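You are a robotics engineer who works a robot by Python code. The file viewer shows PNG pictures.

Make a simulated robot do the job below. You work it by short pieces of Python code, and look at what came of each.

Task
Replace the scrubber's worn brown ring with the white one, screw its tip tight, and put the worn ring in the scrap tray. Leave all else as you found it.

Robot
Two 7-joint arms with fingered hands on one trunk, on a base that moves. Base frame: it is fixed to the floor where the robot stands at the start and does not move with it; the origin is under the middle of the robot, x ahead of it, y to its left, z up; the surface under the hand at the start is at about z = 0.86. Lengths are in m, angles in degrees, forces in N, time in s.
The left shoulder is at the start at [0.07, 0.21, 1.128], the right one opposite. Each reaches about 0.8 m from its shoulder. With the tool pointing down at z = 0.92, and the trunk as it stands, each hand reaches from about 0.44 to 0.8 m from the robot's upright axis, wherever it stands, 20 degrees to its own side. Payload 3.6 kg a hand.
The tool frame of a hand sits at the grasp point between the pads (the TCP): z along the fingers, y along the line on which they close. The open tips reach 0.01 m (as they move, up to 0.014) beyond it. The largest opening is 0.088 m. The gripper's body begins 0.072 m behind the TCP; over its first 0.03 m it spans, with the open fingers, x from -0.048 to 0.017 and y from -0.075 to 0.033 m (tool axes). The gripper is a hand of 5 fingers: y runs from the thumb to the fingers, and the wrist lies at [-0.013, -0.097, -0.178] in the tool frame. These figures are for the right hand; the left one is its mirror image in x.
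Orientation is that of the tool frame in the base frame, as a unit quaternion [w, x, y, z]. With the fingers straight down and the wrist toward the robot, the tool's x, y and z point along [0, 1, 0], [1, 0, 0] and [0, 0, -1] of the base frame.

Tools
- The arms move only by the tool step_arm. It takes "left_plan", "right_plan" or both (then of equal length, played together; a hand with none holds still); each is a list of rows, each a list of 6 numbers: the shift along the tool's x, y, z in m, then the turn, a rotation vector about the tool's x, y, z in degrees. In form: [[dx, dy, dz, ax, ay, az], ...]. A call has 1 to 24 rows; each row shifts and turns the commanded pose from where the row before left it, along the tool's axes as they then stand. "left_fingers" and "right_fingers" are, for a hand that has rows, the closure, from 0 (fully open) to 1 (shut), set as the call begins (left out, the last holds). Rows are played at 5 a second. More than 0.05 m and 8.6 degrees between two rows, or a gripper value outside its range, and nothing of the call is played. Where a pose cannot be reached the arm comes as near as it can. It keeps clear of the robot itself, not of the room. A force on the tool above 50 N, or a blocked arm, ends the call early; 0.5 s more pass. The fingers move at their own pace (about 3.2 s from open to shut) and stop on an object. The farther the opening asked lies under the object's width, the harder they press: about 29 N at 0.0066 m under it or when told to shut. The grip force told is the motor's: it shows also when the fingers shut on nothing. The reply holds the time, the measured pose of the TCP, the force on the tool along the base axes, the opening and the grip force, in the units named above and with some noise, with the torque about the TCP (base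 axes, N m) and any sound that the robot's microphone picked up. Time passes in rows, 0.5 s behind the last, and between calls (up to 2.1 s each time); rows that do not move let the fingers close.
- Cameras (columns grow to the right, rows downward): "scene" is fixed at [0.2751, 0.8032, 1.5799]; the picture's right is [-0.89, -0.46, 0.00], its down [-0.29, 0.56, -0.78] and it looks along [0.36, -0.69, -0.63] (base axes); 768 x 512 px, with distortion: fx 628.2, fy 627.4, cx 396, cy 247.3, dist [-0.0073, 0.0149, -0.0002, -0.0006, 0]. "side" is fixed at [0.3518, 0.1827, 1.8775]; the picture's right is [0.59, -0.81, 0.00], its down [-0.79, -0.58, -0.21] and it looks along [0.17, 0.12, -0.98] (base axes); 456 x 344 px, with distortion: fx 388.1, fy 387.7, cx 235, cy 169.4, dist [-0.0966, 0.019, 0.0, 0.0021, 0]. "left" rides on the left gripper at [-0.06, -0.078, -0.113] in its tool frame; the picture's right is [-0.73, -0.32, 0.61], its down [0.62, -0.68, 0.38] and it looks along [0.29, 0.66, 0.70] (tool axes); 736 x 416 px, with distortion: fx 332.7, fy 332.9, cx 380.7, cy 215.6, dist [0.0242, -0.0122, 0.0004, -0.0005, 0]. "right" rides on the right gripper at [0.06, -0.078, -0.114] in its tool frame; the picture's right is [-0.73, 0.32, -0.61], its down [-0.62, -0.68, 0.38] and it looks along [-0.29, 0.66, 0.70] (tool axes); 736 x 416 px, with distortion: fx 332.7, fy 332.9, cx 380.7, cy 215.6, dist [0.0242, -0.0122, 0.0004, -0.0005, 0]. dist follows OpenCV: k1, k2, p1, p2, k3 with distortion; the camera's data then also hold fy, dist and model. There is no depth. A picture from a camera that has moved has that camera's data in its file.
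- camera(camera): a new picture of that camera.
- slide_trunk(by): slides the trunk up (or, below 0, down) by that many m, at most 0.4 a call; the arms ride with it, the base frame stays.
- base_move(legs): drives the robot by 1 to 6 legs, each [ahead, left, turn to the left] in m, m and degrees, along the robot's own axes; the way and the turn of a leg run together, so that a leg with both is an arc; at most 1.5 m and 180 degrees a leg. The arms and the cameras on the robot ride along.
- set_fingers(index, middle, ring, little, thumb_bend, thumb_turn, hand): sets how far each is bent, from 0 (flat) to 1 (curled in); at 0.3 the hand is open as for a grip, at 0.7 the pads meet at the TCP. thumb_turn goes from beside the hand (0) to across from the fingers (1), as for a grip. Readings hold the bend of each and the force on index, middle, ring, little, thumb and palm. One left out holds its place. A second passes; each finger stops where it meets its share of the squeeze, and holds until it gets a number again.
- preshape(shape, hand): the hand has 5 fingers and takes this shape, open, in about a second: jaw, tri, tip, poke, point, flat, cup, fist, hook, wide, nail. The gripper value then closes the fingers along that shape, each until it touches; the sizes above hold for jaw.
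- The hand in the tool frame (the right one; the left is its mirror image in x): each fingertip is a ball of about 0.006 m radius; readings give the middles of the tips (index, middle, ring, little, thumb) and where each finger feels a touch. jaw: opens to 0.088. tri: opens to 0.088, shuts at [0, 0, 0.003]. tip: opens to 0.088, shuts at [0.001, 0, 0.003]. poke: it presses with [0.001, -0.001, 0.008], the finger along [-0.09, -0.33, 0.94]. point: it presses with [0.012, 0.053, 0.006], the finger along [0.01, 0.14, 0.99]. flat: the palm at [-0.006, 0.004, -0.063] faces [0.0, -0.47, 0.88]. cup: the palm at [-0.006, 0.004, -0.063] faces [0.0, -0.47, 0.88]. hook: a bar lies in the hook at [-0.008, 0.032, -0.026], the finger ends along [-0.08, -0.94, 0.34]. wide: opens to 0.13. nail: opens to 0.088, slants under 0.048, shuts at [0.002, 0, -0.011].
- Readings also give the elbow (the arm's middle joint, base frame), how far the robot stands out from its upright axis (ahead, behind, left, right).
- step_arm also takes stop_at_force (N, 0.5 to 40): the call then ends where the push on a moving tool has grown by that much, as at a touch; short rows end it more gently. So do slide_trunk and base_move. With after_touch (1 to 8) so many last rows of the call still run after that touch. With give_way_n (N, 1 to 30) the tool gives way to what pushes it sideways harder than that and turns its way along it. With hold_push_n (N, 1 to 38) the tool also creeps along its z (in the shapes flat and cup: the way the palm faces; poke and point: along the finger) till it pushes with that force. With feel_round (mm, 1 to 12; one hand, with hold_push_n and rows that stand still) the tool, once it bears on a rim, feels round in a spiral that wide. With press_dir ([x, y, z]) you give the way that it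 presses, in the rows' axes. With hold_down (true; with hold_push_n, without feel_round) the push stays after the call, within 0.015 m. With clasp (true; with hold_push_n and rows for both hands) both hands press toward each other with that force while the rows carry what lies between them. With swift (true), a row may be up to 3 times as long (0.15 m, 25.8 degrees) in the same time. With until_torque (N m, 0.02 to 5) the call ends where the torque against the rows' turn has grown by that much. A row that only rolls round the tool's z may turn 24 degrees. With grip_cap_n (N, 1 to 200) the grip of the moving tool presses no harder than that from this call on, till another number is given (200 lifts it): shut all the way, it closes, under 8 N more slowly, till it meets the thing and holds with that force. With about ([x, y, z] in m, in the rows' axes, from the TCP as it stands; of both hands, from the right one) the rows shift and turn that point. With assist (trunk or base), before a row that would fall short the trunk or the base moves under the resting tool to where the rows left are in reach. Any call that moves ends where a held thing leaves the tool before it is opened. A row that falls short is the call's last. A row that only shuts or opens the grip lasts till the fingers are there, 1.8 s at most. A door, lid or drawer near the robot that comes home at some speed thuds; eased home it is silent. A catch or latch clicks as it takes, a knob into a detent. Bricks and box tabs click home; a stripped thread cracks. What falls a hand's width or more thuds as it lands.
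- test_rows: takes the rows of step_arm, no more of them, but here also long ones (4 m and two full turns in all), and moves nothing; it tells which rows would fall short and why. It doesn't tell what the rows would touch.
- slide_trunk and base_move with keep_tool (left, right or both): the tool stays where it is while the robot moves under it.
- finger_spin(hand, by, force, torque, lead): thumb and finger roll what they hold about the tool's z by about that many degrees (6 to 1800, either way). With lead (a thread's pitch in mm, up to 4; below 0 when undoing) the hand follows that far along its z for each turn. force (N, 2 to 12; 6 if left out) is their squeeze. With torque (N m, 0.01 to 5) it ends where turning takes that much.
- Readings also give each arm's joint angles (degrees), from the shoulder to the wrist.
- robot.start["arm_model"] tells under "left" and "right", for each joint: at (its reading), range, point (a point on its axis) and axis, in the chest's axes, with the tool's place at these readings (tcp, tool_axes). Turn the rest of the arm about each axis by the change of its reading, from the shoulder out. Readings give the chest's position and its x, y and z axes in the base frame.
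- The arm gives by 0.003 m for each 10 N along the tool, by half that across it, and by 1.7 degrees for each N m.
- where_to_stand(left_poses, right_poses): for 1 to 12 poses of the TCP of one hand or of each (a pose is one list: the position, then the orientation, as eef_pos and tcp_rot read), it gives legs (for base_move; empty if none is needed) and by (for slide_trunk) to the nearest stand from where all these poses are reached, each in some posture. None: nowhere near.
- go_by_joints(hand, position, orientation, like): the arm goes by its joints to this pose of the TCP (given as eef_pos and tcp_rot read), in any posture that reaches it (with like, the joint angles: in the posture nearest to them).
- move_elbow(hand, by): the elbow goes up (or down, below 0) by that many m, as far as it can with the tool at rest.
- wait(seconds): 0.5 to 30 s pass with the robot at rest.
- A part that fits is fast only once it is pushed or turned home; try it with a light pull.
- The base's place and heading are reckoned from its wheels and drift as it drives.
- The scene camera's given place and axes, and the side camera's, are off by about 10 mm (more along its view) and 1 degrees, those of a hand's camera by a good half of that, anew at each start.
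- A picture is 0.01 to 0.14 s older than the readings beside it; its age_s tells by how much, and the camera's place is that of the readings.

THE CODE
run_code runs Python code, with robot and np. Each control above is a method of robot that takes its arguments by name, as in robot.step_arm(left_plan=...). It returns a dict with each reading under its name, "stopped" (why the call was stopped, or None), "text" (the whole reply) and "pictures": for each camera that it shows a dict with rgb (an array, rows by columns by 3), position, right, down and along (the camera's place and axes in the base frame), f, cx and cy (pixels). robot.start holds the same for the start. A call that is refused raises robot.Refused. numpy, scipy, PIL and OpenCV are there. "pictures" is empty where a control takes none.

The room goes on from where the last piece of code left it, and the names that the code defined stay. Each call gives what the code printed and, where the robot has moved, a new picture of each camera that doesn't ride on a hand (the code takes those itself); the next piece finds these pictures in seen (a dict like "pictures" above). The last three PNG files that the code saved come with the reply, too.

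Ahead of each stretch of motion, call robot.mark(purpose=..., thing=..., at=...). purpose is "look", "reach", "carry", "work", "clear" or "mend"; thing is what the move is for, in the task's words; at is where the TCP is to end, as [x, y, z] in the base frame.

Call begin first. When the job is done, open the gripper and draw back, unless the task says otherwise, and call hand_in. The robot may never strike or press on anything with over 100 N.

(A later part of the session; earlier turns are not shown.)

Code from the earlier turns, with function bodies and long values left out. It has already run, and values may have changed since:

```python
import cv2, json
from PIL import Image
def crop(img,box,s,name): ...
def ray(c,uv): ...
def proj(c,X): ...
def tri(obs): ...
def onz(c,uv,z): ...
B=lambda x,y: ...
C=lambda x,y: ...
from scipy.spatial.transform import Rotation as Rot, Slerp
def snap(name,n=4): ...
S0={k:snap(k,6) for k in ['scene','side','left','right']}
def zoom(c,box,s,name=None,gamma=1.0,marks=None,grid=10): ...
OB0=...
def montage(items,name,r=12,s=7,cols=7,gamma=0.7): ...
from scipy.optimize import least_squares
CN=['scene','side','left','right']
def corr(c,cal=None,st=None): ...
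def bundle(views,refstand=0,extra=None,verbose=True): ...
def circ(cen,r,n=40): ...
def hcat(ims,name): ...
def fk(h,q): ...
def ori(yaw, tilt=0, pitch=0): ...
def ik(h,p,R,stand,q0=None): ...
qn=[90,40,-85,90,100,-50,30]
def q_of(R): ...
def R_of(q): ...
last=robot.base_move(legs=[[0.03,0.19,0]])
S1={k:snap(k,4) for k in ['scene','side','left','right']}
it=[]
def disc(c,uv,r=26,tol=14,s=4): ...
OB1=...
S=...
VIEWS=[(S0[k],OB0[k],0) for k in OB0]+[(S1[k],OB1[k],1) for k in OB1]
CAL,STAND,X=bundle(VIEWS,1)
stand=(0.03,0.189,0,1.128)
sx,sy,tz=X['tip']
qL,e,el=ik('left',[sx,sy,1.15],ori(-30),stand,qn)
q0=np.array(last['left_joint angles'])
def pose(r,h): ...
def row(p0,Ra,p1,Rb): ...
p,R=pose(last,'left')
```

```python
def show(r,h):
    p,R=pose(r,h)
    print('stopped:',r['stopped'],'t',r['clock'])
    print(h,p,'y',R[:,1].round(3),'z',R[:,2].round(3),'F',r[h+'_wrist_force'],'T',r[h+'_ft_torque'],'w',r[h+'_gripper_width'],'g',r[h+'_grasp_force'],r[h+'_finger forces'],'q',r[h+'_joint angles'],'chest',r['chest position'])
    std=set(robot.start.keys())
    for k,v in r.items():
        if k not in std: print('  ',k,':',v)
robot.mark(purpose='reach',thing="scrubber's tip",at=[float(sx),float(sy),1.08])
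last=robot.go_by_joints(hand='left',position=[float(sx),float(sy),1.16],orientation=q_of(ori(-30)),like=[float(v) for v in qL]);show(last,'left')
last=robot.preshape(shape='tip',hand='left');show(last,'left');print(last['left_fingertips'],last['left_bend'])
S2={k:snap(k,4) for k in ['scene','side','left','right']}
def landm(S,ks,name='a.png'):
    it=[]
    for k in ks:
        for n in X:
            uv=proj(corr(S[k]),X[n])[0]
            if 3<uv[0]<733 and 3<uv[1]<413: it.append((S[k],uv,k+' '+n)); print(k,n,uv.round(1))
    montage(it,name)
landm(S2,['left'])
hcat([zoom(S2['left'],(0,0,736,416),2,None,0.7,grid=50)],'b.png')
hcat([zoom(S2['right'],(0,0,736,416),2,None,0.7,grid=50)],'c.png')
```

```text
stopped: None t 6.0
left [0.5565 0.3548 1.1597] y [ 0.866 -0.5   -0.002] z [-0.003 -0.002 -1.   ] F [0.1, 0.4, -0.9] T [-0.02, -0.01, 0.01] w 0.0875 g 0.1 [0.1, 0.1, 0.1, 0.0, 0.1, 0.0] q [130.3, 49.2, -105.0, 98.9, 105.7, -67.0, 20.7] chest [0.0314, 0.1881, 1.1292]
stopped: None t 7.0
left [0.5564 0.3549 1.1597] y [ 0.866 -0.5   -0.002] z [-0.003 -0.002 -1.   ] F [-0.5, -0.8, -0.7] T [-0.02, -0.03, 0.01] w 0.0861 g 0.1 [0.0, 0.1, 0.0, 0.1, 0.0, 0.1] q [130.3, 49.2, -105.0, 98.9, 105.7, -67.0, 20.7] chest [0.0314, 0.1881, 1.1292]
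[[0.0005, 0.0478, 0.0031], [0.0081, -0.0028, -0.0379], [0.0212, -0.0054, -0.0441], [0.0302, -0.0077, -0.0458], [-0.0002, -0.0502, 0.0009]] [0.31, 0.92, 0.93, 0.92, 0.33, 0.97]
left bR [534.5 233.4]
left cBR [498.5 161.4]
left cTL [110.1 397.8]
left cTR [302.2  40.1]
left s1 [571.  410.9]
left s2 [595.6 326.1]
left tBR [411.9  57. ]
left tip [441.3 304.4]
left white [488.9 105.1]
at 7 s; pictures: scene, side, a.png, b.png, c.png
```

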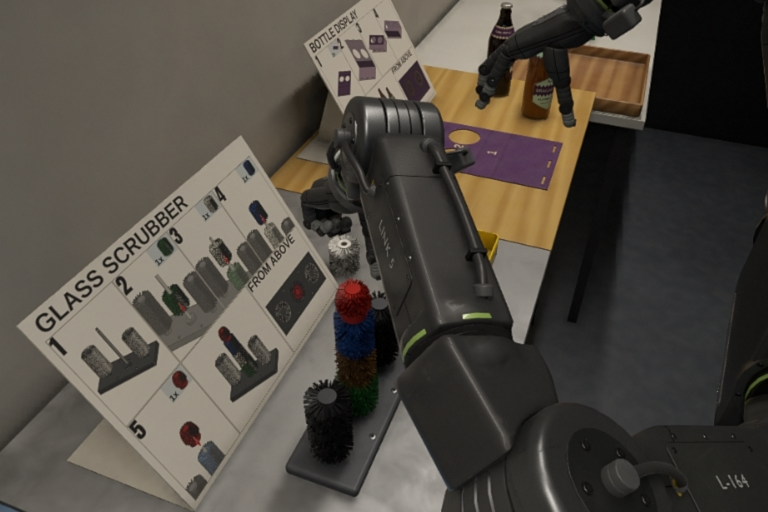

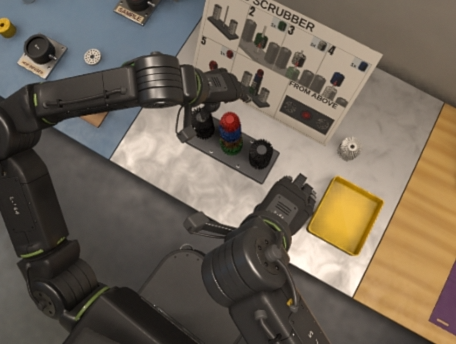

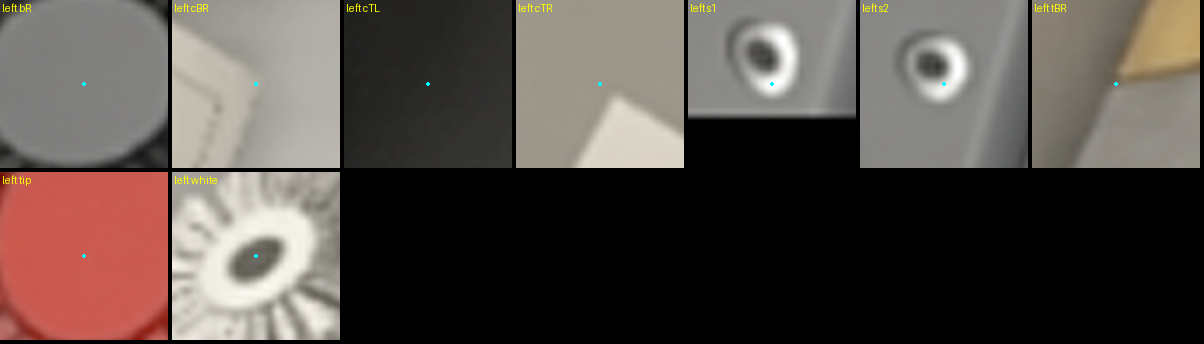

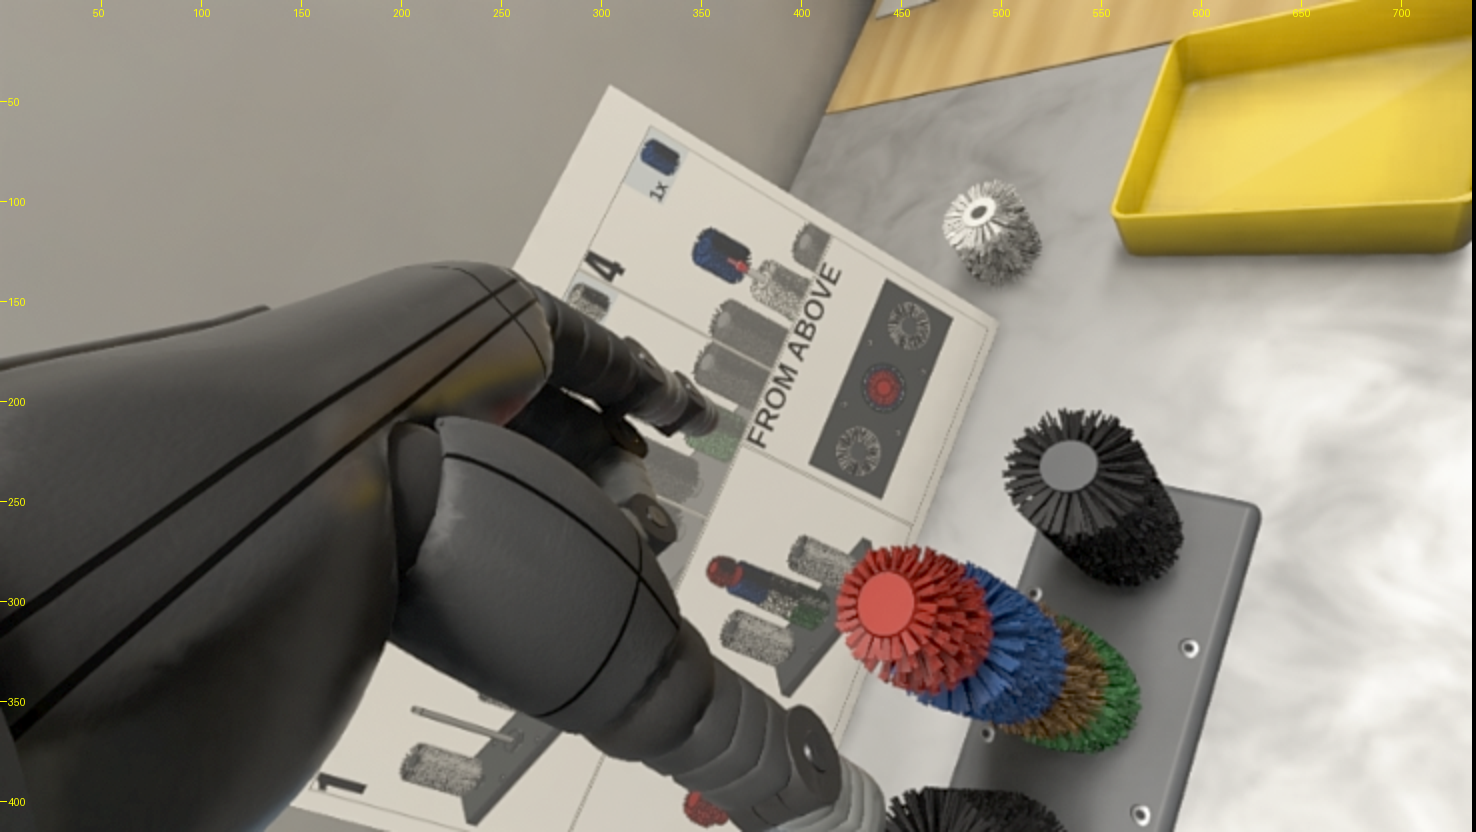

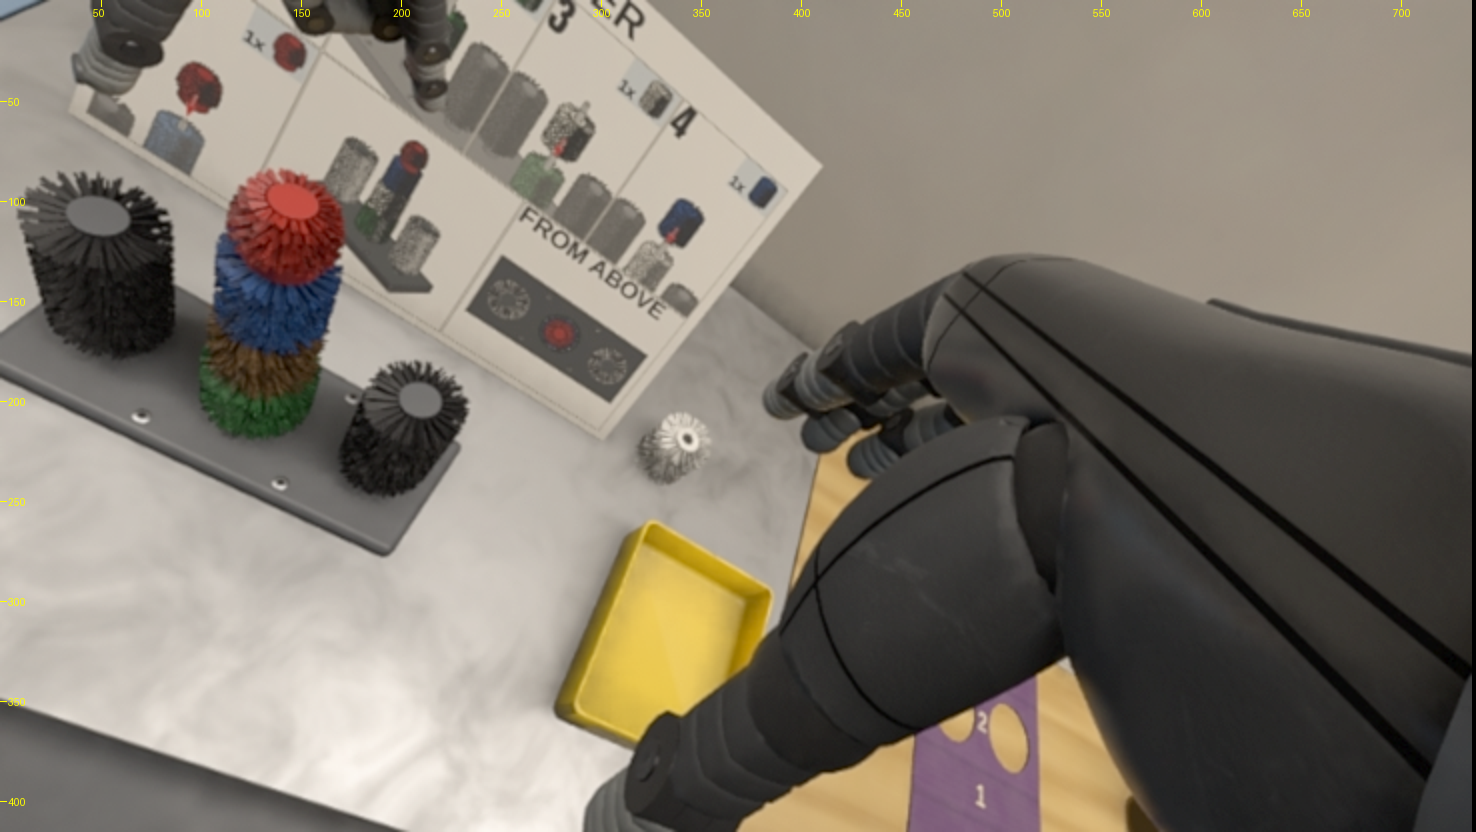

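```python
OB2={'left':{'bR':disc(S2['left'],(533,232))[0],'tip':disc(S2['left'],(442,302))[0],'cBR':(498.8,160.0),'cTR':(304.3,41.6),'s1':(569.8,406.9),'s2':(594.0,323.4),'tBR':(411.8,56.9),'white':(488.9,105.6)}}
VIEWS.append((S2['left'],OB2['left'],1))
CAL,STAND,X=bundle(VIEWS,1)
def tips(r,h):
    p,R=pose(r,h);return p+np.array(r[h+'_fingertips'])@R.T
def ball(c,P_,r=0.006,n=24):
    out=[]
    for Q in np.atleast_2d(P_):
        d=Q-c['position'];d/=np.linalg.norm(d);a=np.cross(d,[0,0,1.]);a/=np.linalg.norm(a);b=np.cross(d,a)
        t=np.linspace(0,2*np.pi,n,endpoint=False);out.append(proj(c,Q+r*(np.outer(np.cos(t),a)+np.outer(np.sin(t),b))))
    return np.vstack(out)
T=np.vstack([tips(last,'left'),tips(last,'right')])
hcat([zoom(S2['right'],(20,0,240,70),5,None,0.6,ball(corr(S2['right']),T))],'a.png')
hcat([zoom(S2['right'],(370,160,450,250),6,None,0.5,ball(corr(S2['right']),T)),zoom(S2['right'],(280,350,350,416),6,None,0.5,ball(corr(S2['right']),T)),zoom(S0['left'],(290,160,380,250),6,None,0.5,ball(corr(S0['left']),tips(robot.start,'left')))],'b.png')
hcat([zoom(S2['scene'],(465,70,590,140),6,None,0.6,ball(corr(S2['scene']),T)),zoom(S2['scene'],(290,190,400,290),6,None,0.6,ball(corr(S2['scene']),T))],'c.png')
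```

```text
cost 23.30695397595593 157 max 2.1391662167905423
scene [ -3.9  -2.2 -12.9] [-0.07  0.09 -0.53]
side [ 4.4 -0.2  6.3] [-0.16 -0.58 -0.2 ]
left [-2.   1.9  2.2] [ 0.14  0.09 -0.27]
right [ 5.5 -1.6  4.5] [ 0.19 -0.29  0.35]
{0: array([-0.00037263, -0.0040437 ,  0.00153257]), 1: array([0., 0., 0.])}
bL [0.5534 0.4367 0.997 ] [2.7 2.4 3.4]
bR [0.5739 0.2729 0.9969] [2.5 2.2 3.4]
cBL [0.6644 0.5739 0.8663] [3.5 3.  3.8]
cBR [0.7164 0.1549 0.8663] [3.2 2.6 3.8]
cTL [0.8135 0.5924 1.1284] [4.  3.4 3.3]
cTR [0.8654 0.1722 1.128 ] [3.7 3.1 3.2]
s1 [0.5211 0.3901 0.8792] [2.5 2.2 3.7]
s2 [0.5311 0.3102 0.8789] [2.5 2.1 3.7]
tBR [ 1.0289 -0.0474  0.8608] [5.  4.  3.9]
tFL [0.3405 0.6042 0.8615] [2.5 2.3 3.9]
tFR [ 0.432  -0.1226  0.8609] [2.1 2.2 3.9]
tip [0.5631 0.3546 1.0956] [2.5 2.3 3.2]
white [0.7399 0.0997 0.9161] [3.2 2.7 3.7]
at 7 s; pictures: a.png, b.png, c.png
```

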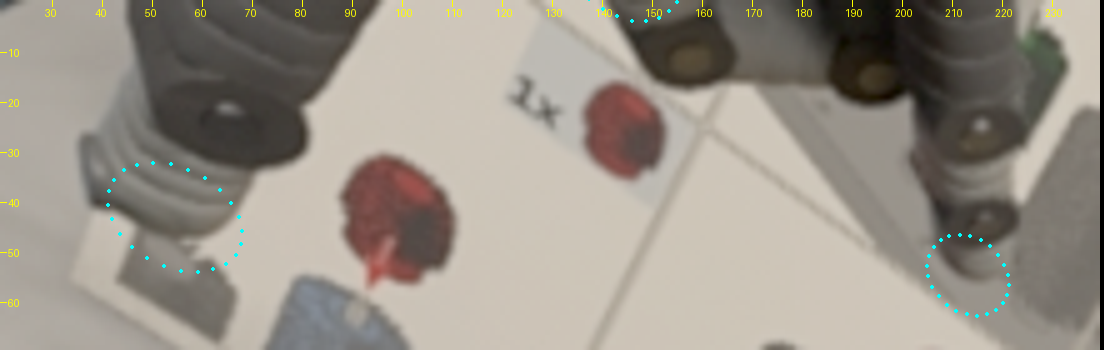

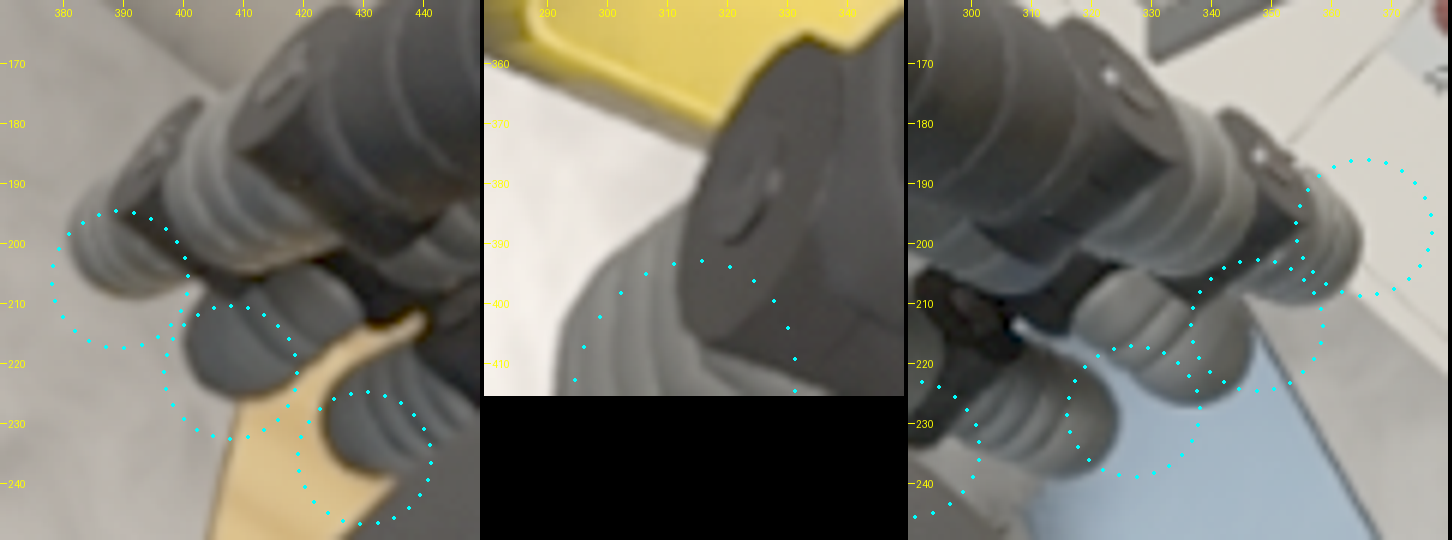

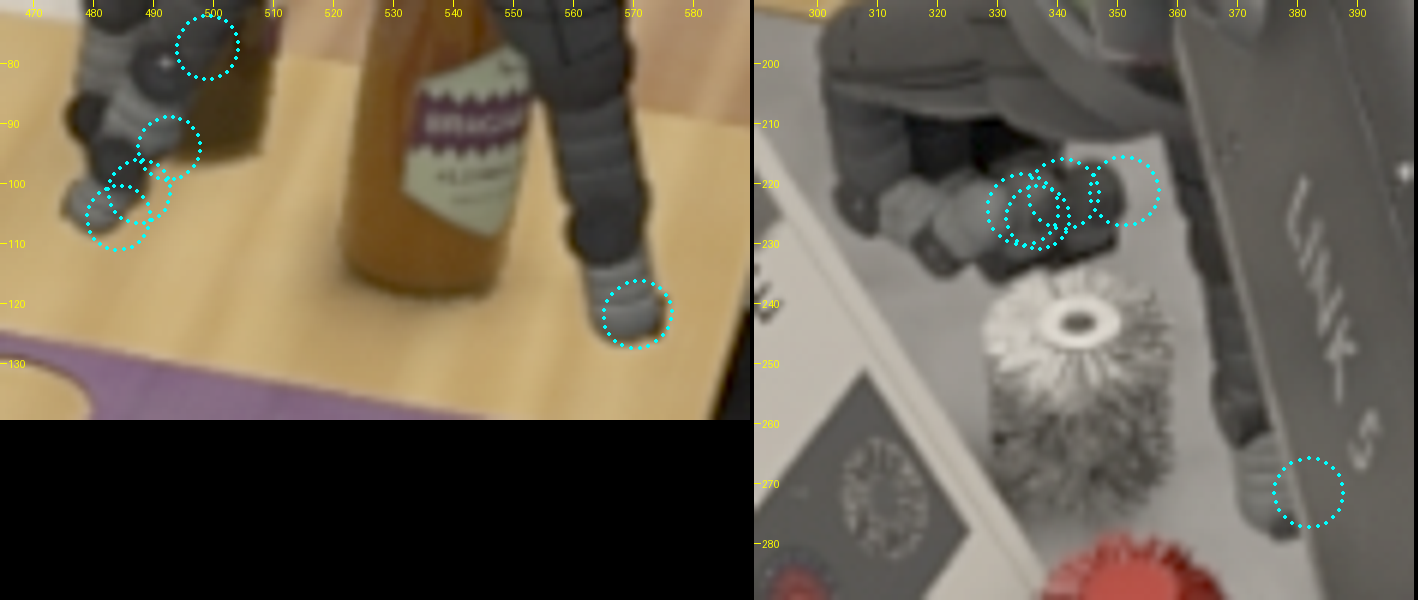

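```python
def mpose(c,h):
    ps=[pose(r,h) for r in c['reads'] if h+'_eef_pos' in r]
    return ps
print(S2['left']['reads'][0].keys())
# pose instances: name -> (hand, p, R, stand)
INST={'L0':('left',*pose(robot.start,'left'),0),'R0':('right',*pose(robot.start,'right'),0),
'L1':('left',np.array([0.3428,0.6151,1.2812]),R_of([0,0.708,0.707,0]),1),'R1':('right',*pose(last,'right'),1),'L2':('left',*pose(last,'left'),1)}
V2=[(S0['scene'],OB0['scene'],None),(S0['side'],OB0['side'],None),(S0['left'],OB0['left'],'L0'),(S0['right'],OB0['right'],'R0'),(S1['left'],OB1['left'],'L1'),(S1['right'],OB1['right'],'R1'),(S2['left'],OB2['left'],'L2')]
tl0=tips(robot.start,'left');tr0=tips(robot.start,'right');tl2=tips(last,'left');tr2=tips(last,'right')
# fingertip obs: (camera, cam instance, point (read), point instance, uv, sigma)
FT=[(S0['left'],'L0',tl0[i],'L0',uv,1.0) for i,uv in enumerate([(354.5,199.6),(336.4,216.4),(313.8,228.7)])]
FT+=[(S2['right'],'R1',tr2[i],'R1',uv,1.0) for i,uv in enumerate([(391.2,198.5),(410.7,215.5),(433.7,228.5)])]
FT+=[(S2['scene'],None,tr2[0],'R1',(479.5,103.7),0.8),(S2['scene'],None,tr2[4],'R1',(568.8,121.5),1.0),(S2['scene'],None,tl2[4],'L2',(375.7,273.5),1.2),(S2['right'],'R1',tl2[0],'L2',(213,46.5),1.5)]
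def bundle2(verbose=True,extra=None,show_pts=None):
    names=sorted({n for v in V2 for n in v[1]}); names=[n for n in names if sum(n in v[1] for v in V2)>=2]
    X0=[tri([(v[0],v[1][n]) for v in V2 if n in v[1]])[0] for n in names]
    IN=list(INST)
    def unpack(x):
        cal={k:x[6*i:6*i+6] for i,k in enumerate(CN)}
        arm={'left':x[24:30],'right':x[30:36]}; st=x[36:39]
        ins={k:x[39+6*i:45+6*i] for i,k in enumerate(IN)};o=39+6*len(IN)
        return cal,arm,st,ins,{n:x[o+3*i:o+3*i+3] for i,n in enumerate(names)}
    def tfs(arm,st,ins):
        Q0=Rot.from_rotvec([0,0,st[2]]).as_matrix();t0=np.array([st[0],st[1],0]);T={None:(Q0,t0)}
        for k in IN:
            h,p,R,s=INST[k];e=arm[h]+ins[k];Q=cv2.Rodrigues(e[3:])[0];t=p+e[:3]-Q@p
            T[k]=(Q0@Q,Q0@t+t0) if s==0 else (Q,t)
        return T
    def res(x):
        cal,arm,st,ins,X=unpack(x);T=tfs(arm,st,ins);r=[]
        for c,ob,k in V2:
            cc=tcam(corr(c,cal[c['name']]),T[k]);ns=[n for n in ob if n in X]
            if ns: r+=list(((proj(cc,[X[n] for n in ns])-np.array([ob[n] for n in ns]))/0.35).ravel())
        for c,k,p,kp,uv,sg in FT:
            r+=list((proj(tcam(corr(c,cal[c['name']]),T[k]),T[kp][0]@p+T[kp][1])[0]-uv)/sg)
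        for k in CN:
            sp,sa=(0.009,0.012) if k in('scene','side') else (0.004,0.007)
            r+=list(cal[k][:3]/sp)+list(cal[k][3:]/sa)
        r+=list(st/[0.005,0.005,0.008])
        for h in arm: r+=list(arm[h][:3]/0.002)+list(arm[h][3:]/0.003)
        for k in IN: r+=list(ins[k][:3]/0.0008)+list(ins[k][3:]/0.0015)
        r+=[(X['bL'][2]-X['bR'][2])/0.0003,(X['s1'][2]-X['s2'][2])/0.0005,(X['tFR'][2]-X['tFL'][2])/0.001,(X['tFR'][2]-X['tBR'][2])/0.001,(X['cTL'][2]-X['cTR'][2])/0.001,(X['cBL'][2]-X['cBR'][2])/0.001]
        if extra: r+=list(extra(X))
        return np.array(r)
    x0=np.concatenate([np.zeros(39+6*len(IN)),np.ravel(X0)])
    s=least_squares(res,x0,x_scale=0.01,max_nfev=25)
    cal,arm,st,ins,X=unpack(s.x);SX=unpack(np.sqrt(np.diag(np.linalg.inv(s.jac.T@s.jac))))[-1]
    if verbose:
        print('cost',s.cost,len(s.fun),len(s.x),'max',np.abs(s.fun).max(),np.abs(s.fun).argmax())
        for d in (cal,arm,ins):
            for k in d: print(k,(d[k][:3]*1000).round(1),np.degrees(d[k][3:]).round(2))
        print(st)
        for n in names:
            if show_pts is None or n in show_pts: print(n,X[n].round(4),(SX[n]*1000).round(1))
    return cal,tfs(arm,st,ins),X
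def tcam(c,T):
    d=dict(c);Q,t=T;d.update(position=Q@c['position']+t,right=Q@c['right'],down=Q@c['down'],along=Q@c['along']);return d
def toread(P_,k): return TF[k][0].T@(np.array(P_)-TF[k][1])
CAL,TF,X=bundle2()
print(toread(X['tip'],'L2'))
```

```text
dict_keys(['stopped', 'text', 'taken'])
cost 30.53891191209004 219 108 max 2.344075030775262 35
scene [-1.3 -2.7 -3.2] [-0.08  0.28 -0.57]
side [ 6.6  2.4 13.2] [-0.35 -0.59 -0.07]
left [3.6 1.  3.3] [ 0.19  0.27 -0.25]
right [3.9 1.4 6.4] [-0.07 -0.19  0.28]
left [-0.1  0.3  0.3] [-0.01 -0.01 -0.02]
right [-0.2 -0.1  0.2] [ 0.06  0.   -0.01]
L0 [-0.1 -0.2 -0.4] [-0.02 -0.02  0.01]
R0 [ 0.   0.2 -0. ] [ 0.02 -0.02 -0.02]
L1 [-0.1  0.3 -0.3] [ 0.04  0.01 -0.02]
R1 [-0.1 -0.2  0.1] [-0.01  0.02  0.02]
L2 [ 0.1 -0.   0.8] [-0.02  0.01  0.01]
[-0.00077729 -0.00204615  0.00116149]
bL [0.5499 0.4321 0.9958] [1.9 1.6 2. ]
bR [0.5698 0.2695 0.9959] [1.8 1.6 2. ]
cBL [0.6601 0.5676 0.8656] [2.5 1.9 2.6]
cBR [0.7107 0.1519 0.8663] [2.4 1.9 2.6]
cTL [0.808  0.5862 1.1259] [2.7 1.9 2.1]
cTR [0.8589 0.1692 1.1257] [2.5 2.  2. ]
s1 [0.5174 0.3857 0.879 ] [2.  1.6 2.4]
s2 [0.5272 0.3065 0.8788] [1.9 1.7 2.4]
tBR [ 1.0195 -0.0493  0.8609] [4.  3.  2.8]
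tFL [0.3388 0.5987 0.8614] [2.1 2.  2.8]
tFR [ 0.4279 -0.1225  0.8611] [2.1 2.5 2.8]
tip [0.5596 0.3508 1.0936] [1.7 1.6 1.8]
white [0.7337 0.0972 0.9161] [2.4 2.  2.4]
[0.55955679 0.3506368  1.09256007]
at 7 s; pictures: none, as the robot has not moved
```

```python
def cam(c,k=None): return tcam(corr(c),TF[k])
p,R=pose(last,'left')
for a,b in [((312,216),(194,14)),((326,259),(157,10.5))]:
    Q,e=tri([(cam(S2['left'],'L2'),a),(cam(S2['right'],'R1'),b)]);print(R.T@(Q-p),e)
sx,sy,tz=X['tip']
mk=np.vstack([circ([sx,sy,tz],0.009,24),circ([sx,sy,tz-0.018],0.02),circ([sx,sy,tz-0.030],0.02)])
hcat([zoom(S2['left'],(405,260,540,370),5,None,0.6,proj(cam(S2['left'],'L2'),mk)),zoom(S2['right'],(100,75,185,165),6,None,0.6,proj(cam(S2['right'],'R1'),mk)),zoom(S2['scene'],(325,270,385,340),7,None,0.6,proj(cam(S2['scene']),mk))],'a.png')
```

```text
[ 0.00179361  0.02761202 -0.02606165] [0.0002, 0.0002]
[ 0.00205553  0.00425816 -0.02441583] [0.0001, 0.0001]
at 7 s; pictures: a.png
```

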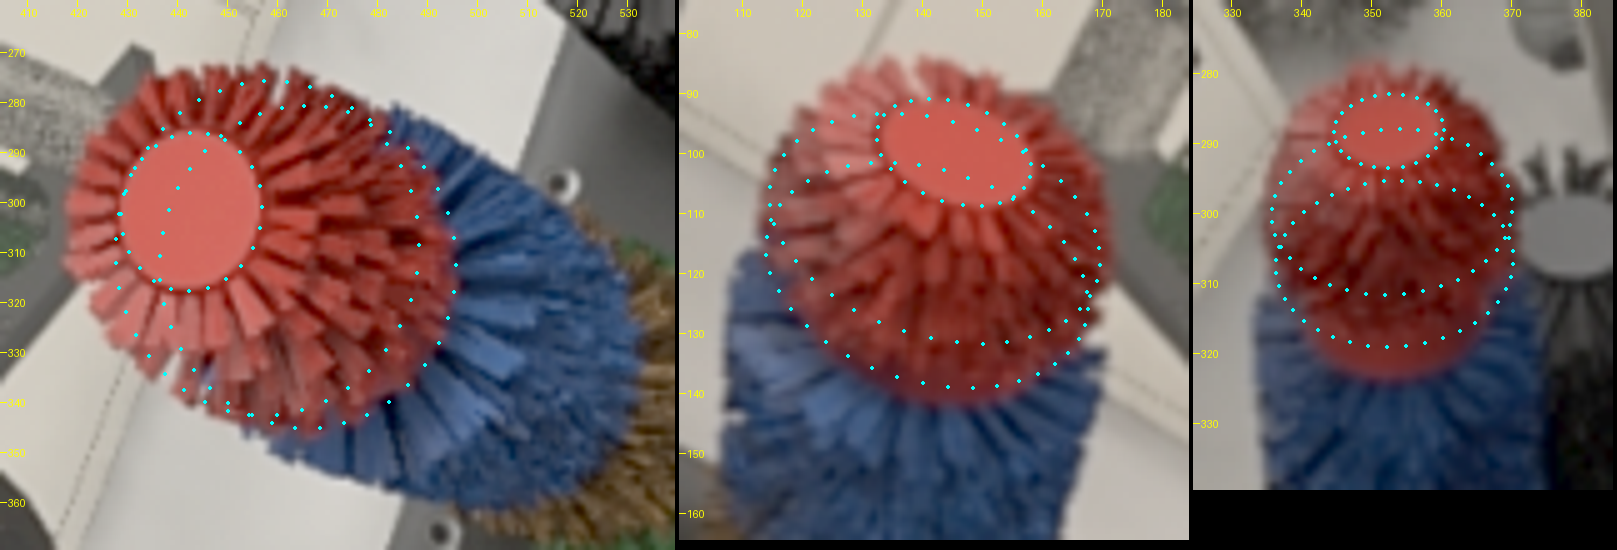

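```python
from scipy.interpolate import CubicSpline
def path(p0,Ra,wps,v=0.03,w=6.0,n=None,blend=0.03,ease=True):
    """rows through waypoints [(p,R),...], corners rounded, eased speed"""
    ps=[np.array(p0,float)]+[np.array(a,float) for a,_ in wps]; Rs=[Ra]+[b for _,b in wps]
    seg=[max(np.linalg.norm(ps[i+1]-ps[i]),np.degrees(Rot.from_matrix(Rs[i].T@Rs[i+1]).magnitude())*v/w,1e-6) for i in range(len(wps))]
    s=np.r_[0,np.cumsum(seg)];L=s[-1]
    if n is None: n=int(min(24,max(2,np.ceil(L/v*1.25)+1)))
    u=np.linspace(0,1,n+1)
    if ease: u=0.55*u+0.45*(3*u**2-2*u**3)
    ss=np.clip(u*L,0,L); PP=np.array(ps)
    lin=lambda t:np.array([np.interp(t,s,PP[:,j]) for j in range(3)])
    def at(t):
        for i in range(1,len(s)-1):
            b=min(blend,seg[i-1]/2,seg[i]/2)
            if abs(t-s[i])<b:
                a=(t-s[i]+b)/(2*b);return (1-a)**2*lin(s[i]-b)+2*a*(1-a)*PP[i]+a*a*lin(s[i]+b)
        return lin(t)
    RR=Slerp(s,Rot.from_matrix(np.array(Rs)))(ss).as_matrix();Q=[at(t) for t in ss]
    return [row(Q[i],RR[i],Q[i+1],RR[i+1]) for i in range(n)]
def go(h,wps,fingers=None,v=0.03,w=6.0,n=None,blend=0.03,ease=True,tail=0,**kw):
    global last
    p,R=pose(last,h);rows=path(p,R,wps,v,w,n,blend,ease)+[[0]*6]*tail
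    a={h+'_plan':rows}
    if fingers is not None: a[h+'_fingers']=fingers
    last=robot.step_arm(**a,**kw);show(last,h);return last
fl=lambda a:[float(v) for v in a]
RL=ori(-30)
g=toread(X['tip'],'L2')-[0,0,0.014]
robot.mark(purpose='reach',thing="scrubber's tip",at=fl(g))
go('left',[(g+[0,0,0.03],RL),(g,RL)],fingers=0.33,v=0.02)
print(g,last['left_fingertips'])
S3={k:snap(k,3) for k in ['scene','left','right']}
hcat([zoom(S3['left'],(260,170,500,400),4,None,0.6),zoom(S3['right'],(60,50,210,170),5,None,0.6)],'a.png')
zoom(S3['scene'],(290,240,420,360),6,'b.png',0.6)
```

```text
stopped: None t 8.9
left [0.5599 0.3509 1.0797] y [ 0.866 -0.5    0.001] z [ 0.002  0.001 -1.   ] F [-0.1, 0.3, 0.1] T [0.02, 0.04, 0.02] w 0.0592 g 0.2 [0.0, 0.1, 0.1, 0.0, 0.0, 0.0] q [124.6, 52.0, -109.8, 107.1, 96.4, -57.7, 26.2] chest [0.0321, 0.1874, 1.1276]
   left joints allow a turn about the tool's z of : [70.0, -100.0]
[0.55955679 0.3506368  1.07856007] [[-0.0001, 0.0352, 0.0026], [0.0078, -0.0028, -0.04], [0.0214, -0.006, -0.0477], [0.0304, -0.0073, -0.0516], [-0.0005, -0.0367, 0.0026]]
at 9 s; pictures: scene, side, a.png, b.png
```

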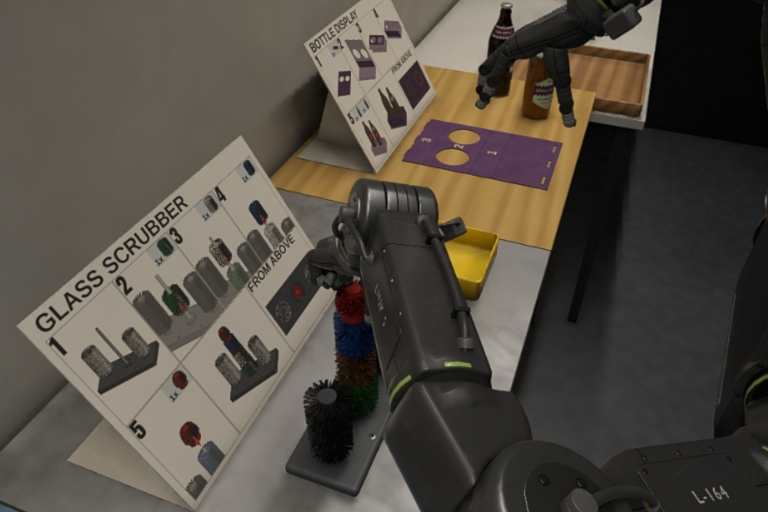

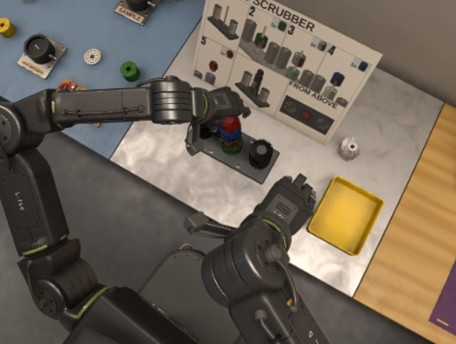

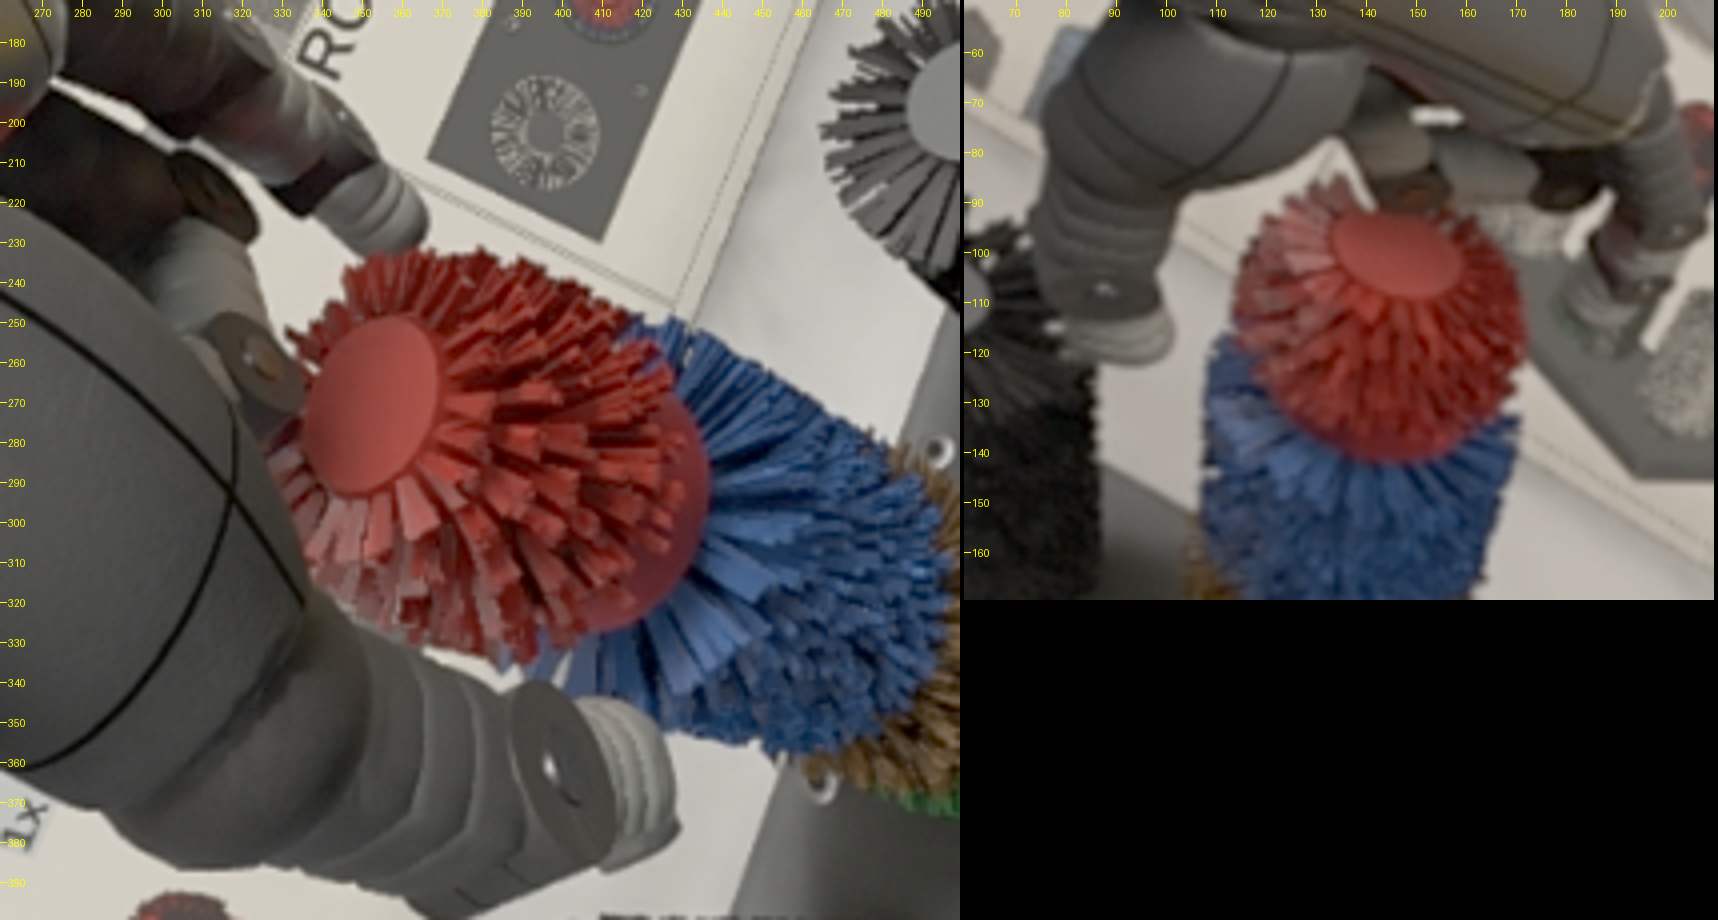

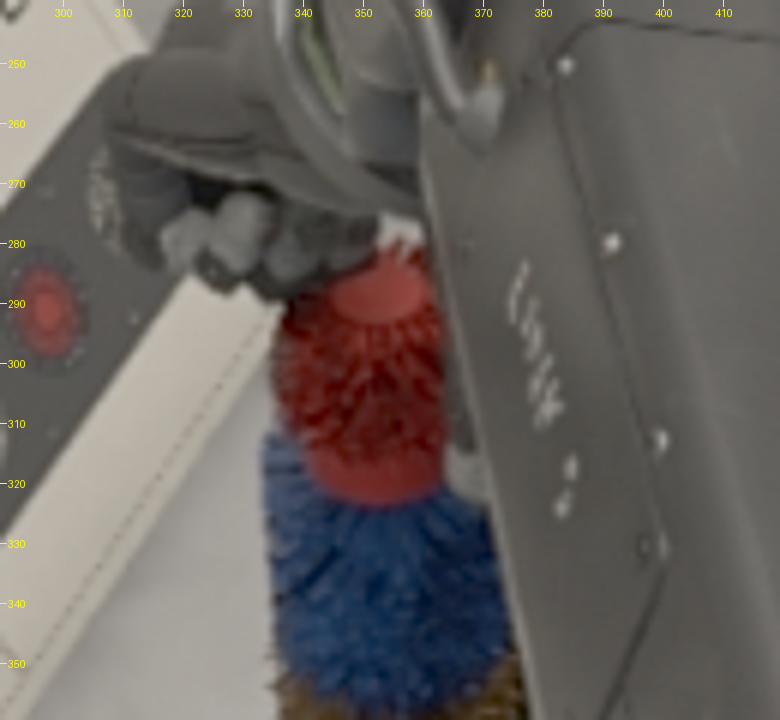

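```python
INST['L3']=('left',*pose(last,'left'),1)
TF['L3']=TF['L2']
it=[]
for n in X:
    uv=proj(cam(S3['left'],'L3'),X[n])[0]
    if 3<uv[0]<733 and 3<uv[1]<413: it.append((S3['left'],uv,n));print(n,uv.round(1))
montage(it,'a.png',r=26,s=5,cols=5)
print(disc(S3['left'],(500,196),r=30), disc(S3['left'],(352,270),r=34,tol=24))
tl3=tips(last,'left')
hcat([zoom(S3['left'],(300,190,460,400),4,None,0.6,ball(cam(S3['left'],'L3'),tl3[[0,4]]@TF['L3'][0].T+TF['L3'][1])),zoom(S3['right'],(60,50,210,170),6,None,0.6,ball(cam(S3['right'],'R1'),tl3[[0,4]]@TF['L3'][0].T+TF['L3'][1]))],'b.png')
```

```text
bR [502.5 195.2]
cBR [478.4 131. ]
cTL [  4.4 400.5]
s2 [583.3 313. ]
tBR [391.5  29. ]
tip [351. 273.]
white [466.1  66.7]
((np.float64(503.49), np.float64(194.08)), (27.9, 35.3)) ((np.float64(357.39), np.float64(271.04)), (33.8, 41.5))
at 9 s; pictures: a.png, b.png
```

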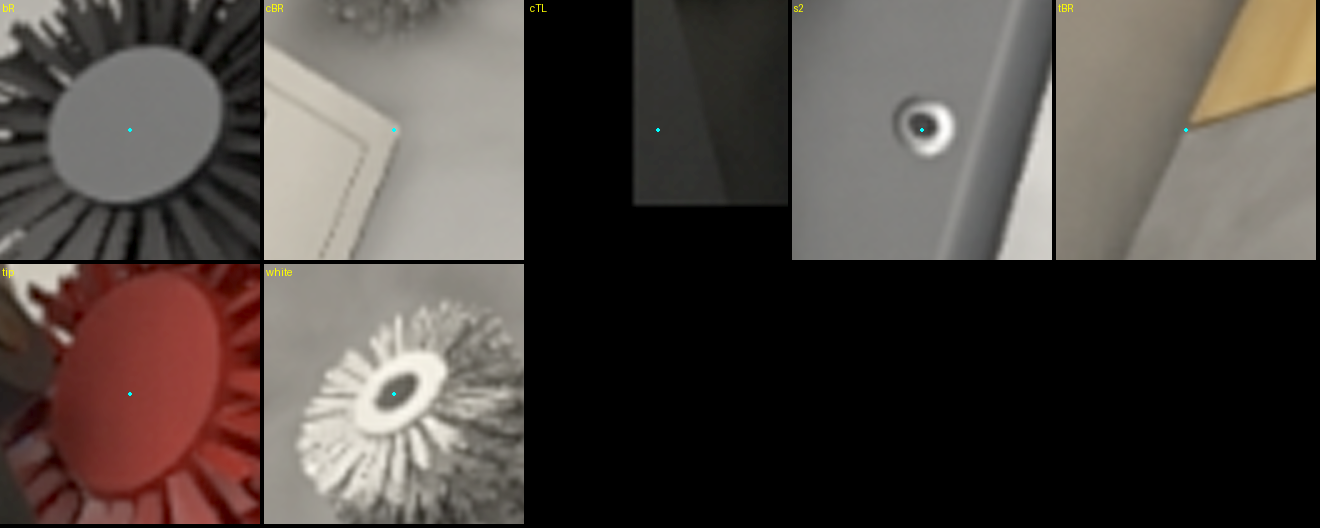

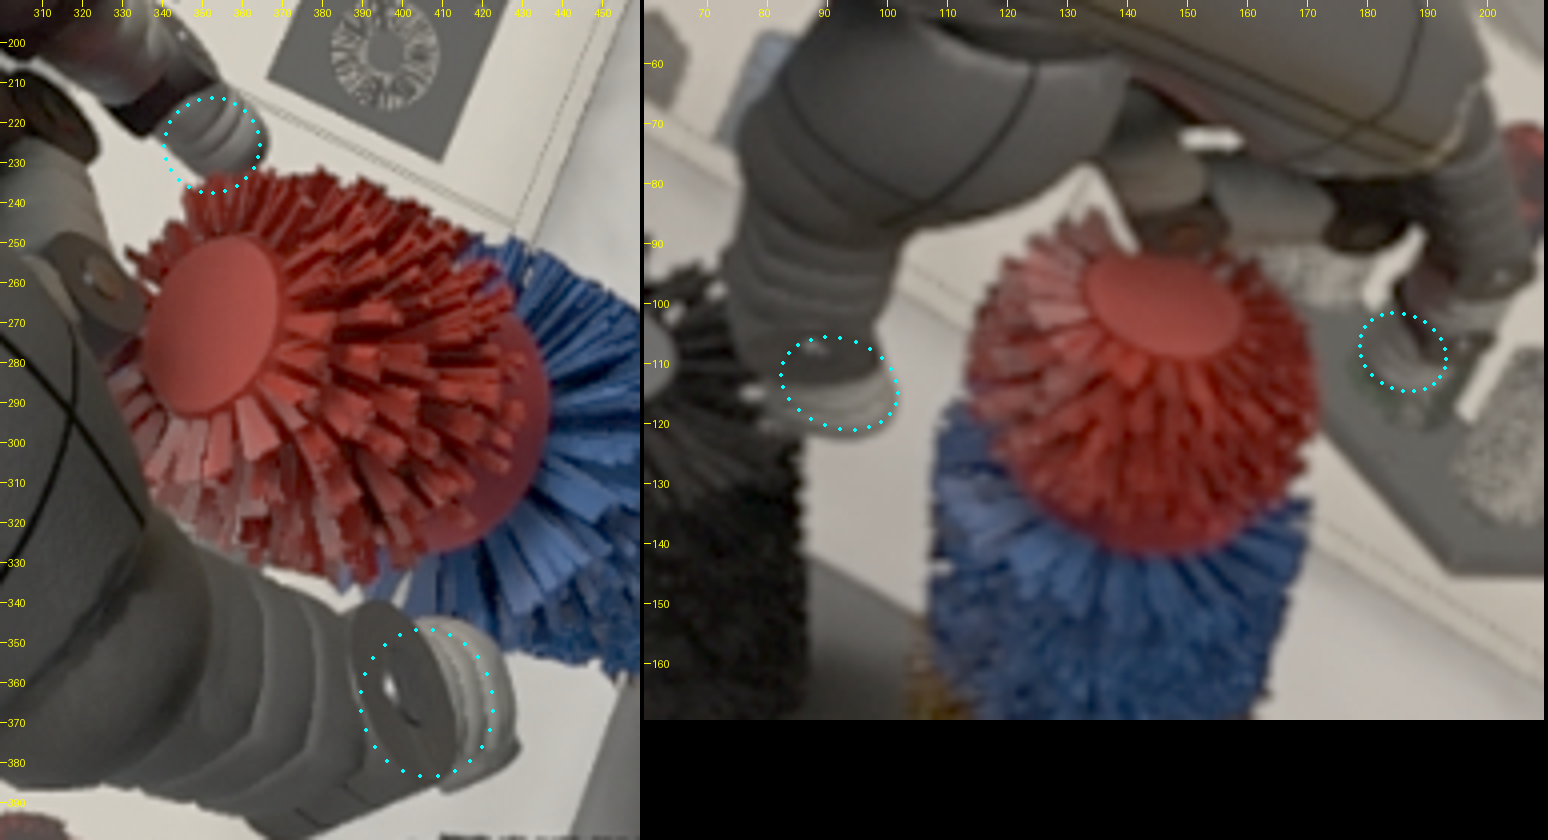

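```python
V2.append((S3['left'],{'bR':(503.3,193.9),'cBR':(479.9,130.6),'s2':(583.6,312.3),'tBR':(391.8,29.0),'tip':(351.5,270.6),'white':(466.6,66.2)},'L3'))
FT+=[(S3['left'],'L3',tl3[0],'L3',(355.0,225.0),1.2),(S3['left'],'L3',tl3[4],'L3',(409.5,365.0),2.0),(S3['right'],'R1',tl3[4],'L3',(91,114),1.2),(S3['right'],'R1',tl3[0],'L3',(188.5,107.5),1.5)]
CAL,TF,X=bundle2(show_pts=['tip','white','tFL'])
p,R=pose(last,'left');print(R.T@(toread(X['tip'],'L3')-p))
```

```text
cost 39.73738793750332 245 114 max 2.72991892529985 35
scene [-1.9 -2.9 -3.5] [-0.1   0.31 -0.53]
side [ 6.5  2.4 12.9] [-0.35 -0.57 -0.02]
left [3.2 1.4 3.4] [ 0.25  0.29 -0.18]
right [3.8 1.2 6.5] [-0.11 -0.16  0.31]
left [0.  0.2 0.3] [-0.04 -0.01  0.01]
right [-0.3 -0.   0.2] [ 0.05  0.   -0.02]
L0 [-0.1 -0.3 -0.4] [-0.01 -0.01  0.01]
R0 [ 0.   0.2 -0. ] [ 0.02 -0.02 -0.01]
L1 [ 0.   0.3 -0.4] [ 0.05  0.   -0.03]
R1 [-0.1 -0.2  0.1] [-0.01  0.02  0.01]
L2 [ 0.  -0.4  0.6] [-0.01  0.04 -0.  ]
L3 [0.  0.4 0.3] [-0.05 -0.03  0.03]
[-0.00092951 -0.0020647   0.000954  ]
tFL [0.3392 0.5991 0.861 ] [2.  1.9 2.5]
tip [0.5598 0.3507 1.0935] [1.6 1.5 1.7]
white [0.7338 0.0967 0.9157] [2.1 1.9 2.2]
[-0.00074568  0.0003679  -0.01326587]
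at 9 s; pictures: none, as the robot has not moved
```

```python
gL=pose(last,'left')[0]
robot.mark(purpose='work',thing="scrubber's tip",at=fl(gL+[0,0,0.005]))
last=robot.finger_spin(hand='left',by=-180,force=8,lead=-1.5);show(last,'left');print(last['text'][-600:]);print(last['left_fingertips'])
def lookL():
    global S
    S={k:snap(k,3) for k in ['scene','left','right']}
    hcat([zoom(S['left'],(260,170,500,400),4,None,0.6),zoom(S['right'],(60,50,210,170),5,None,0.6)],'a.png')
lookL()
```

```text
stopped: None t 34.7
left [0.5627 0.3501 1.0802] y [ 0.865 -0.502  0.001] z [ 0.002  0.001 -1.   ] F [-0.7, -0.2, 0.8] T [0.0, -0.01, 0.01] w 0.0473 g 0.1 [0.1, 0.0, 0.0, 0.0, 0.1, 0.0] q [128.1, 50.6, -114.5, 106.4, 98.9, -55.2, 25.0] chest [0.0323, 0.1874, 1.1275]
   left_mean force : [0.29, -0.37, -0.38]
   right_mean force : [0.15, 0.05, 0.19]
   fingers rolled : -180.0
   strokes : 3
ht_finger forces: [0.1, 0.0, 0.1, 0.0, 0.0, 0.0]
right_fingertips: [[0.0052, 0.0488, 0.0023], [-0.0088, 0.0499, 0.0031], [-0.0231, 0.0495, -0.0001], [-0.0361, 0.0481, -0.0162], [-0.0002, -0.0502, 0.0012]]
right_joint angles: [157.7, 20.3, -108.4, 96.8, 118.0, -80.9, 69.5]
right_elbow: [0.218, -0.1037, 1.398]
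trunk travel left (down, up): [-0.662, 0.278]
robot x, y, heading: [0.0288, 0.1863, -0.2]
stands out: [0.577, 0.267, 0.506, 0.357]
chest position: [0.0323, 0.1874, 1.1275]
chest axes: [[1.0, -0.0011, -0.0024], [0.0011, 1.0, -0.0007], [0.0024, 0.0007, 1.0]]
fingers rolled: -180.0
strokes: 3
[[0.0007, 0.0293, 0.0036], [0.0078, -0.0028, -0.04], [0.0214, -0.006, -0.0477], [0.0314, -0.0077, -0.0531], [-0.0003, -0.0297, 0.003]]
at 35 s; pictures: scene, side, a.png
```

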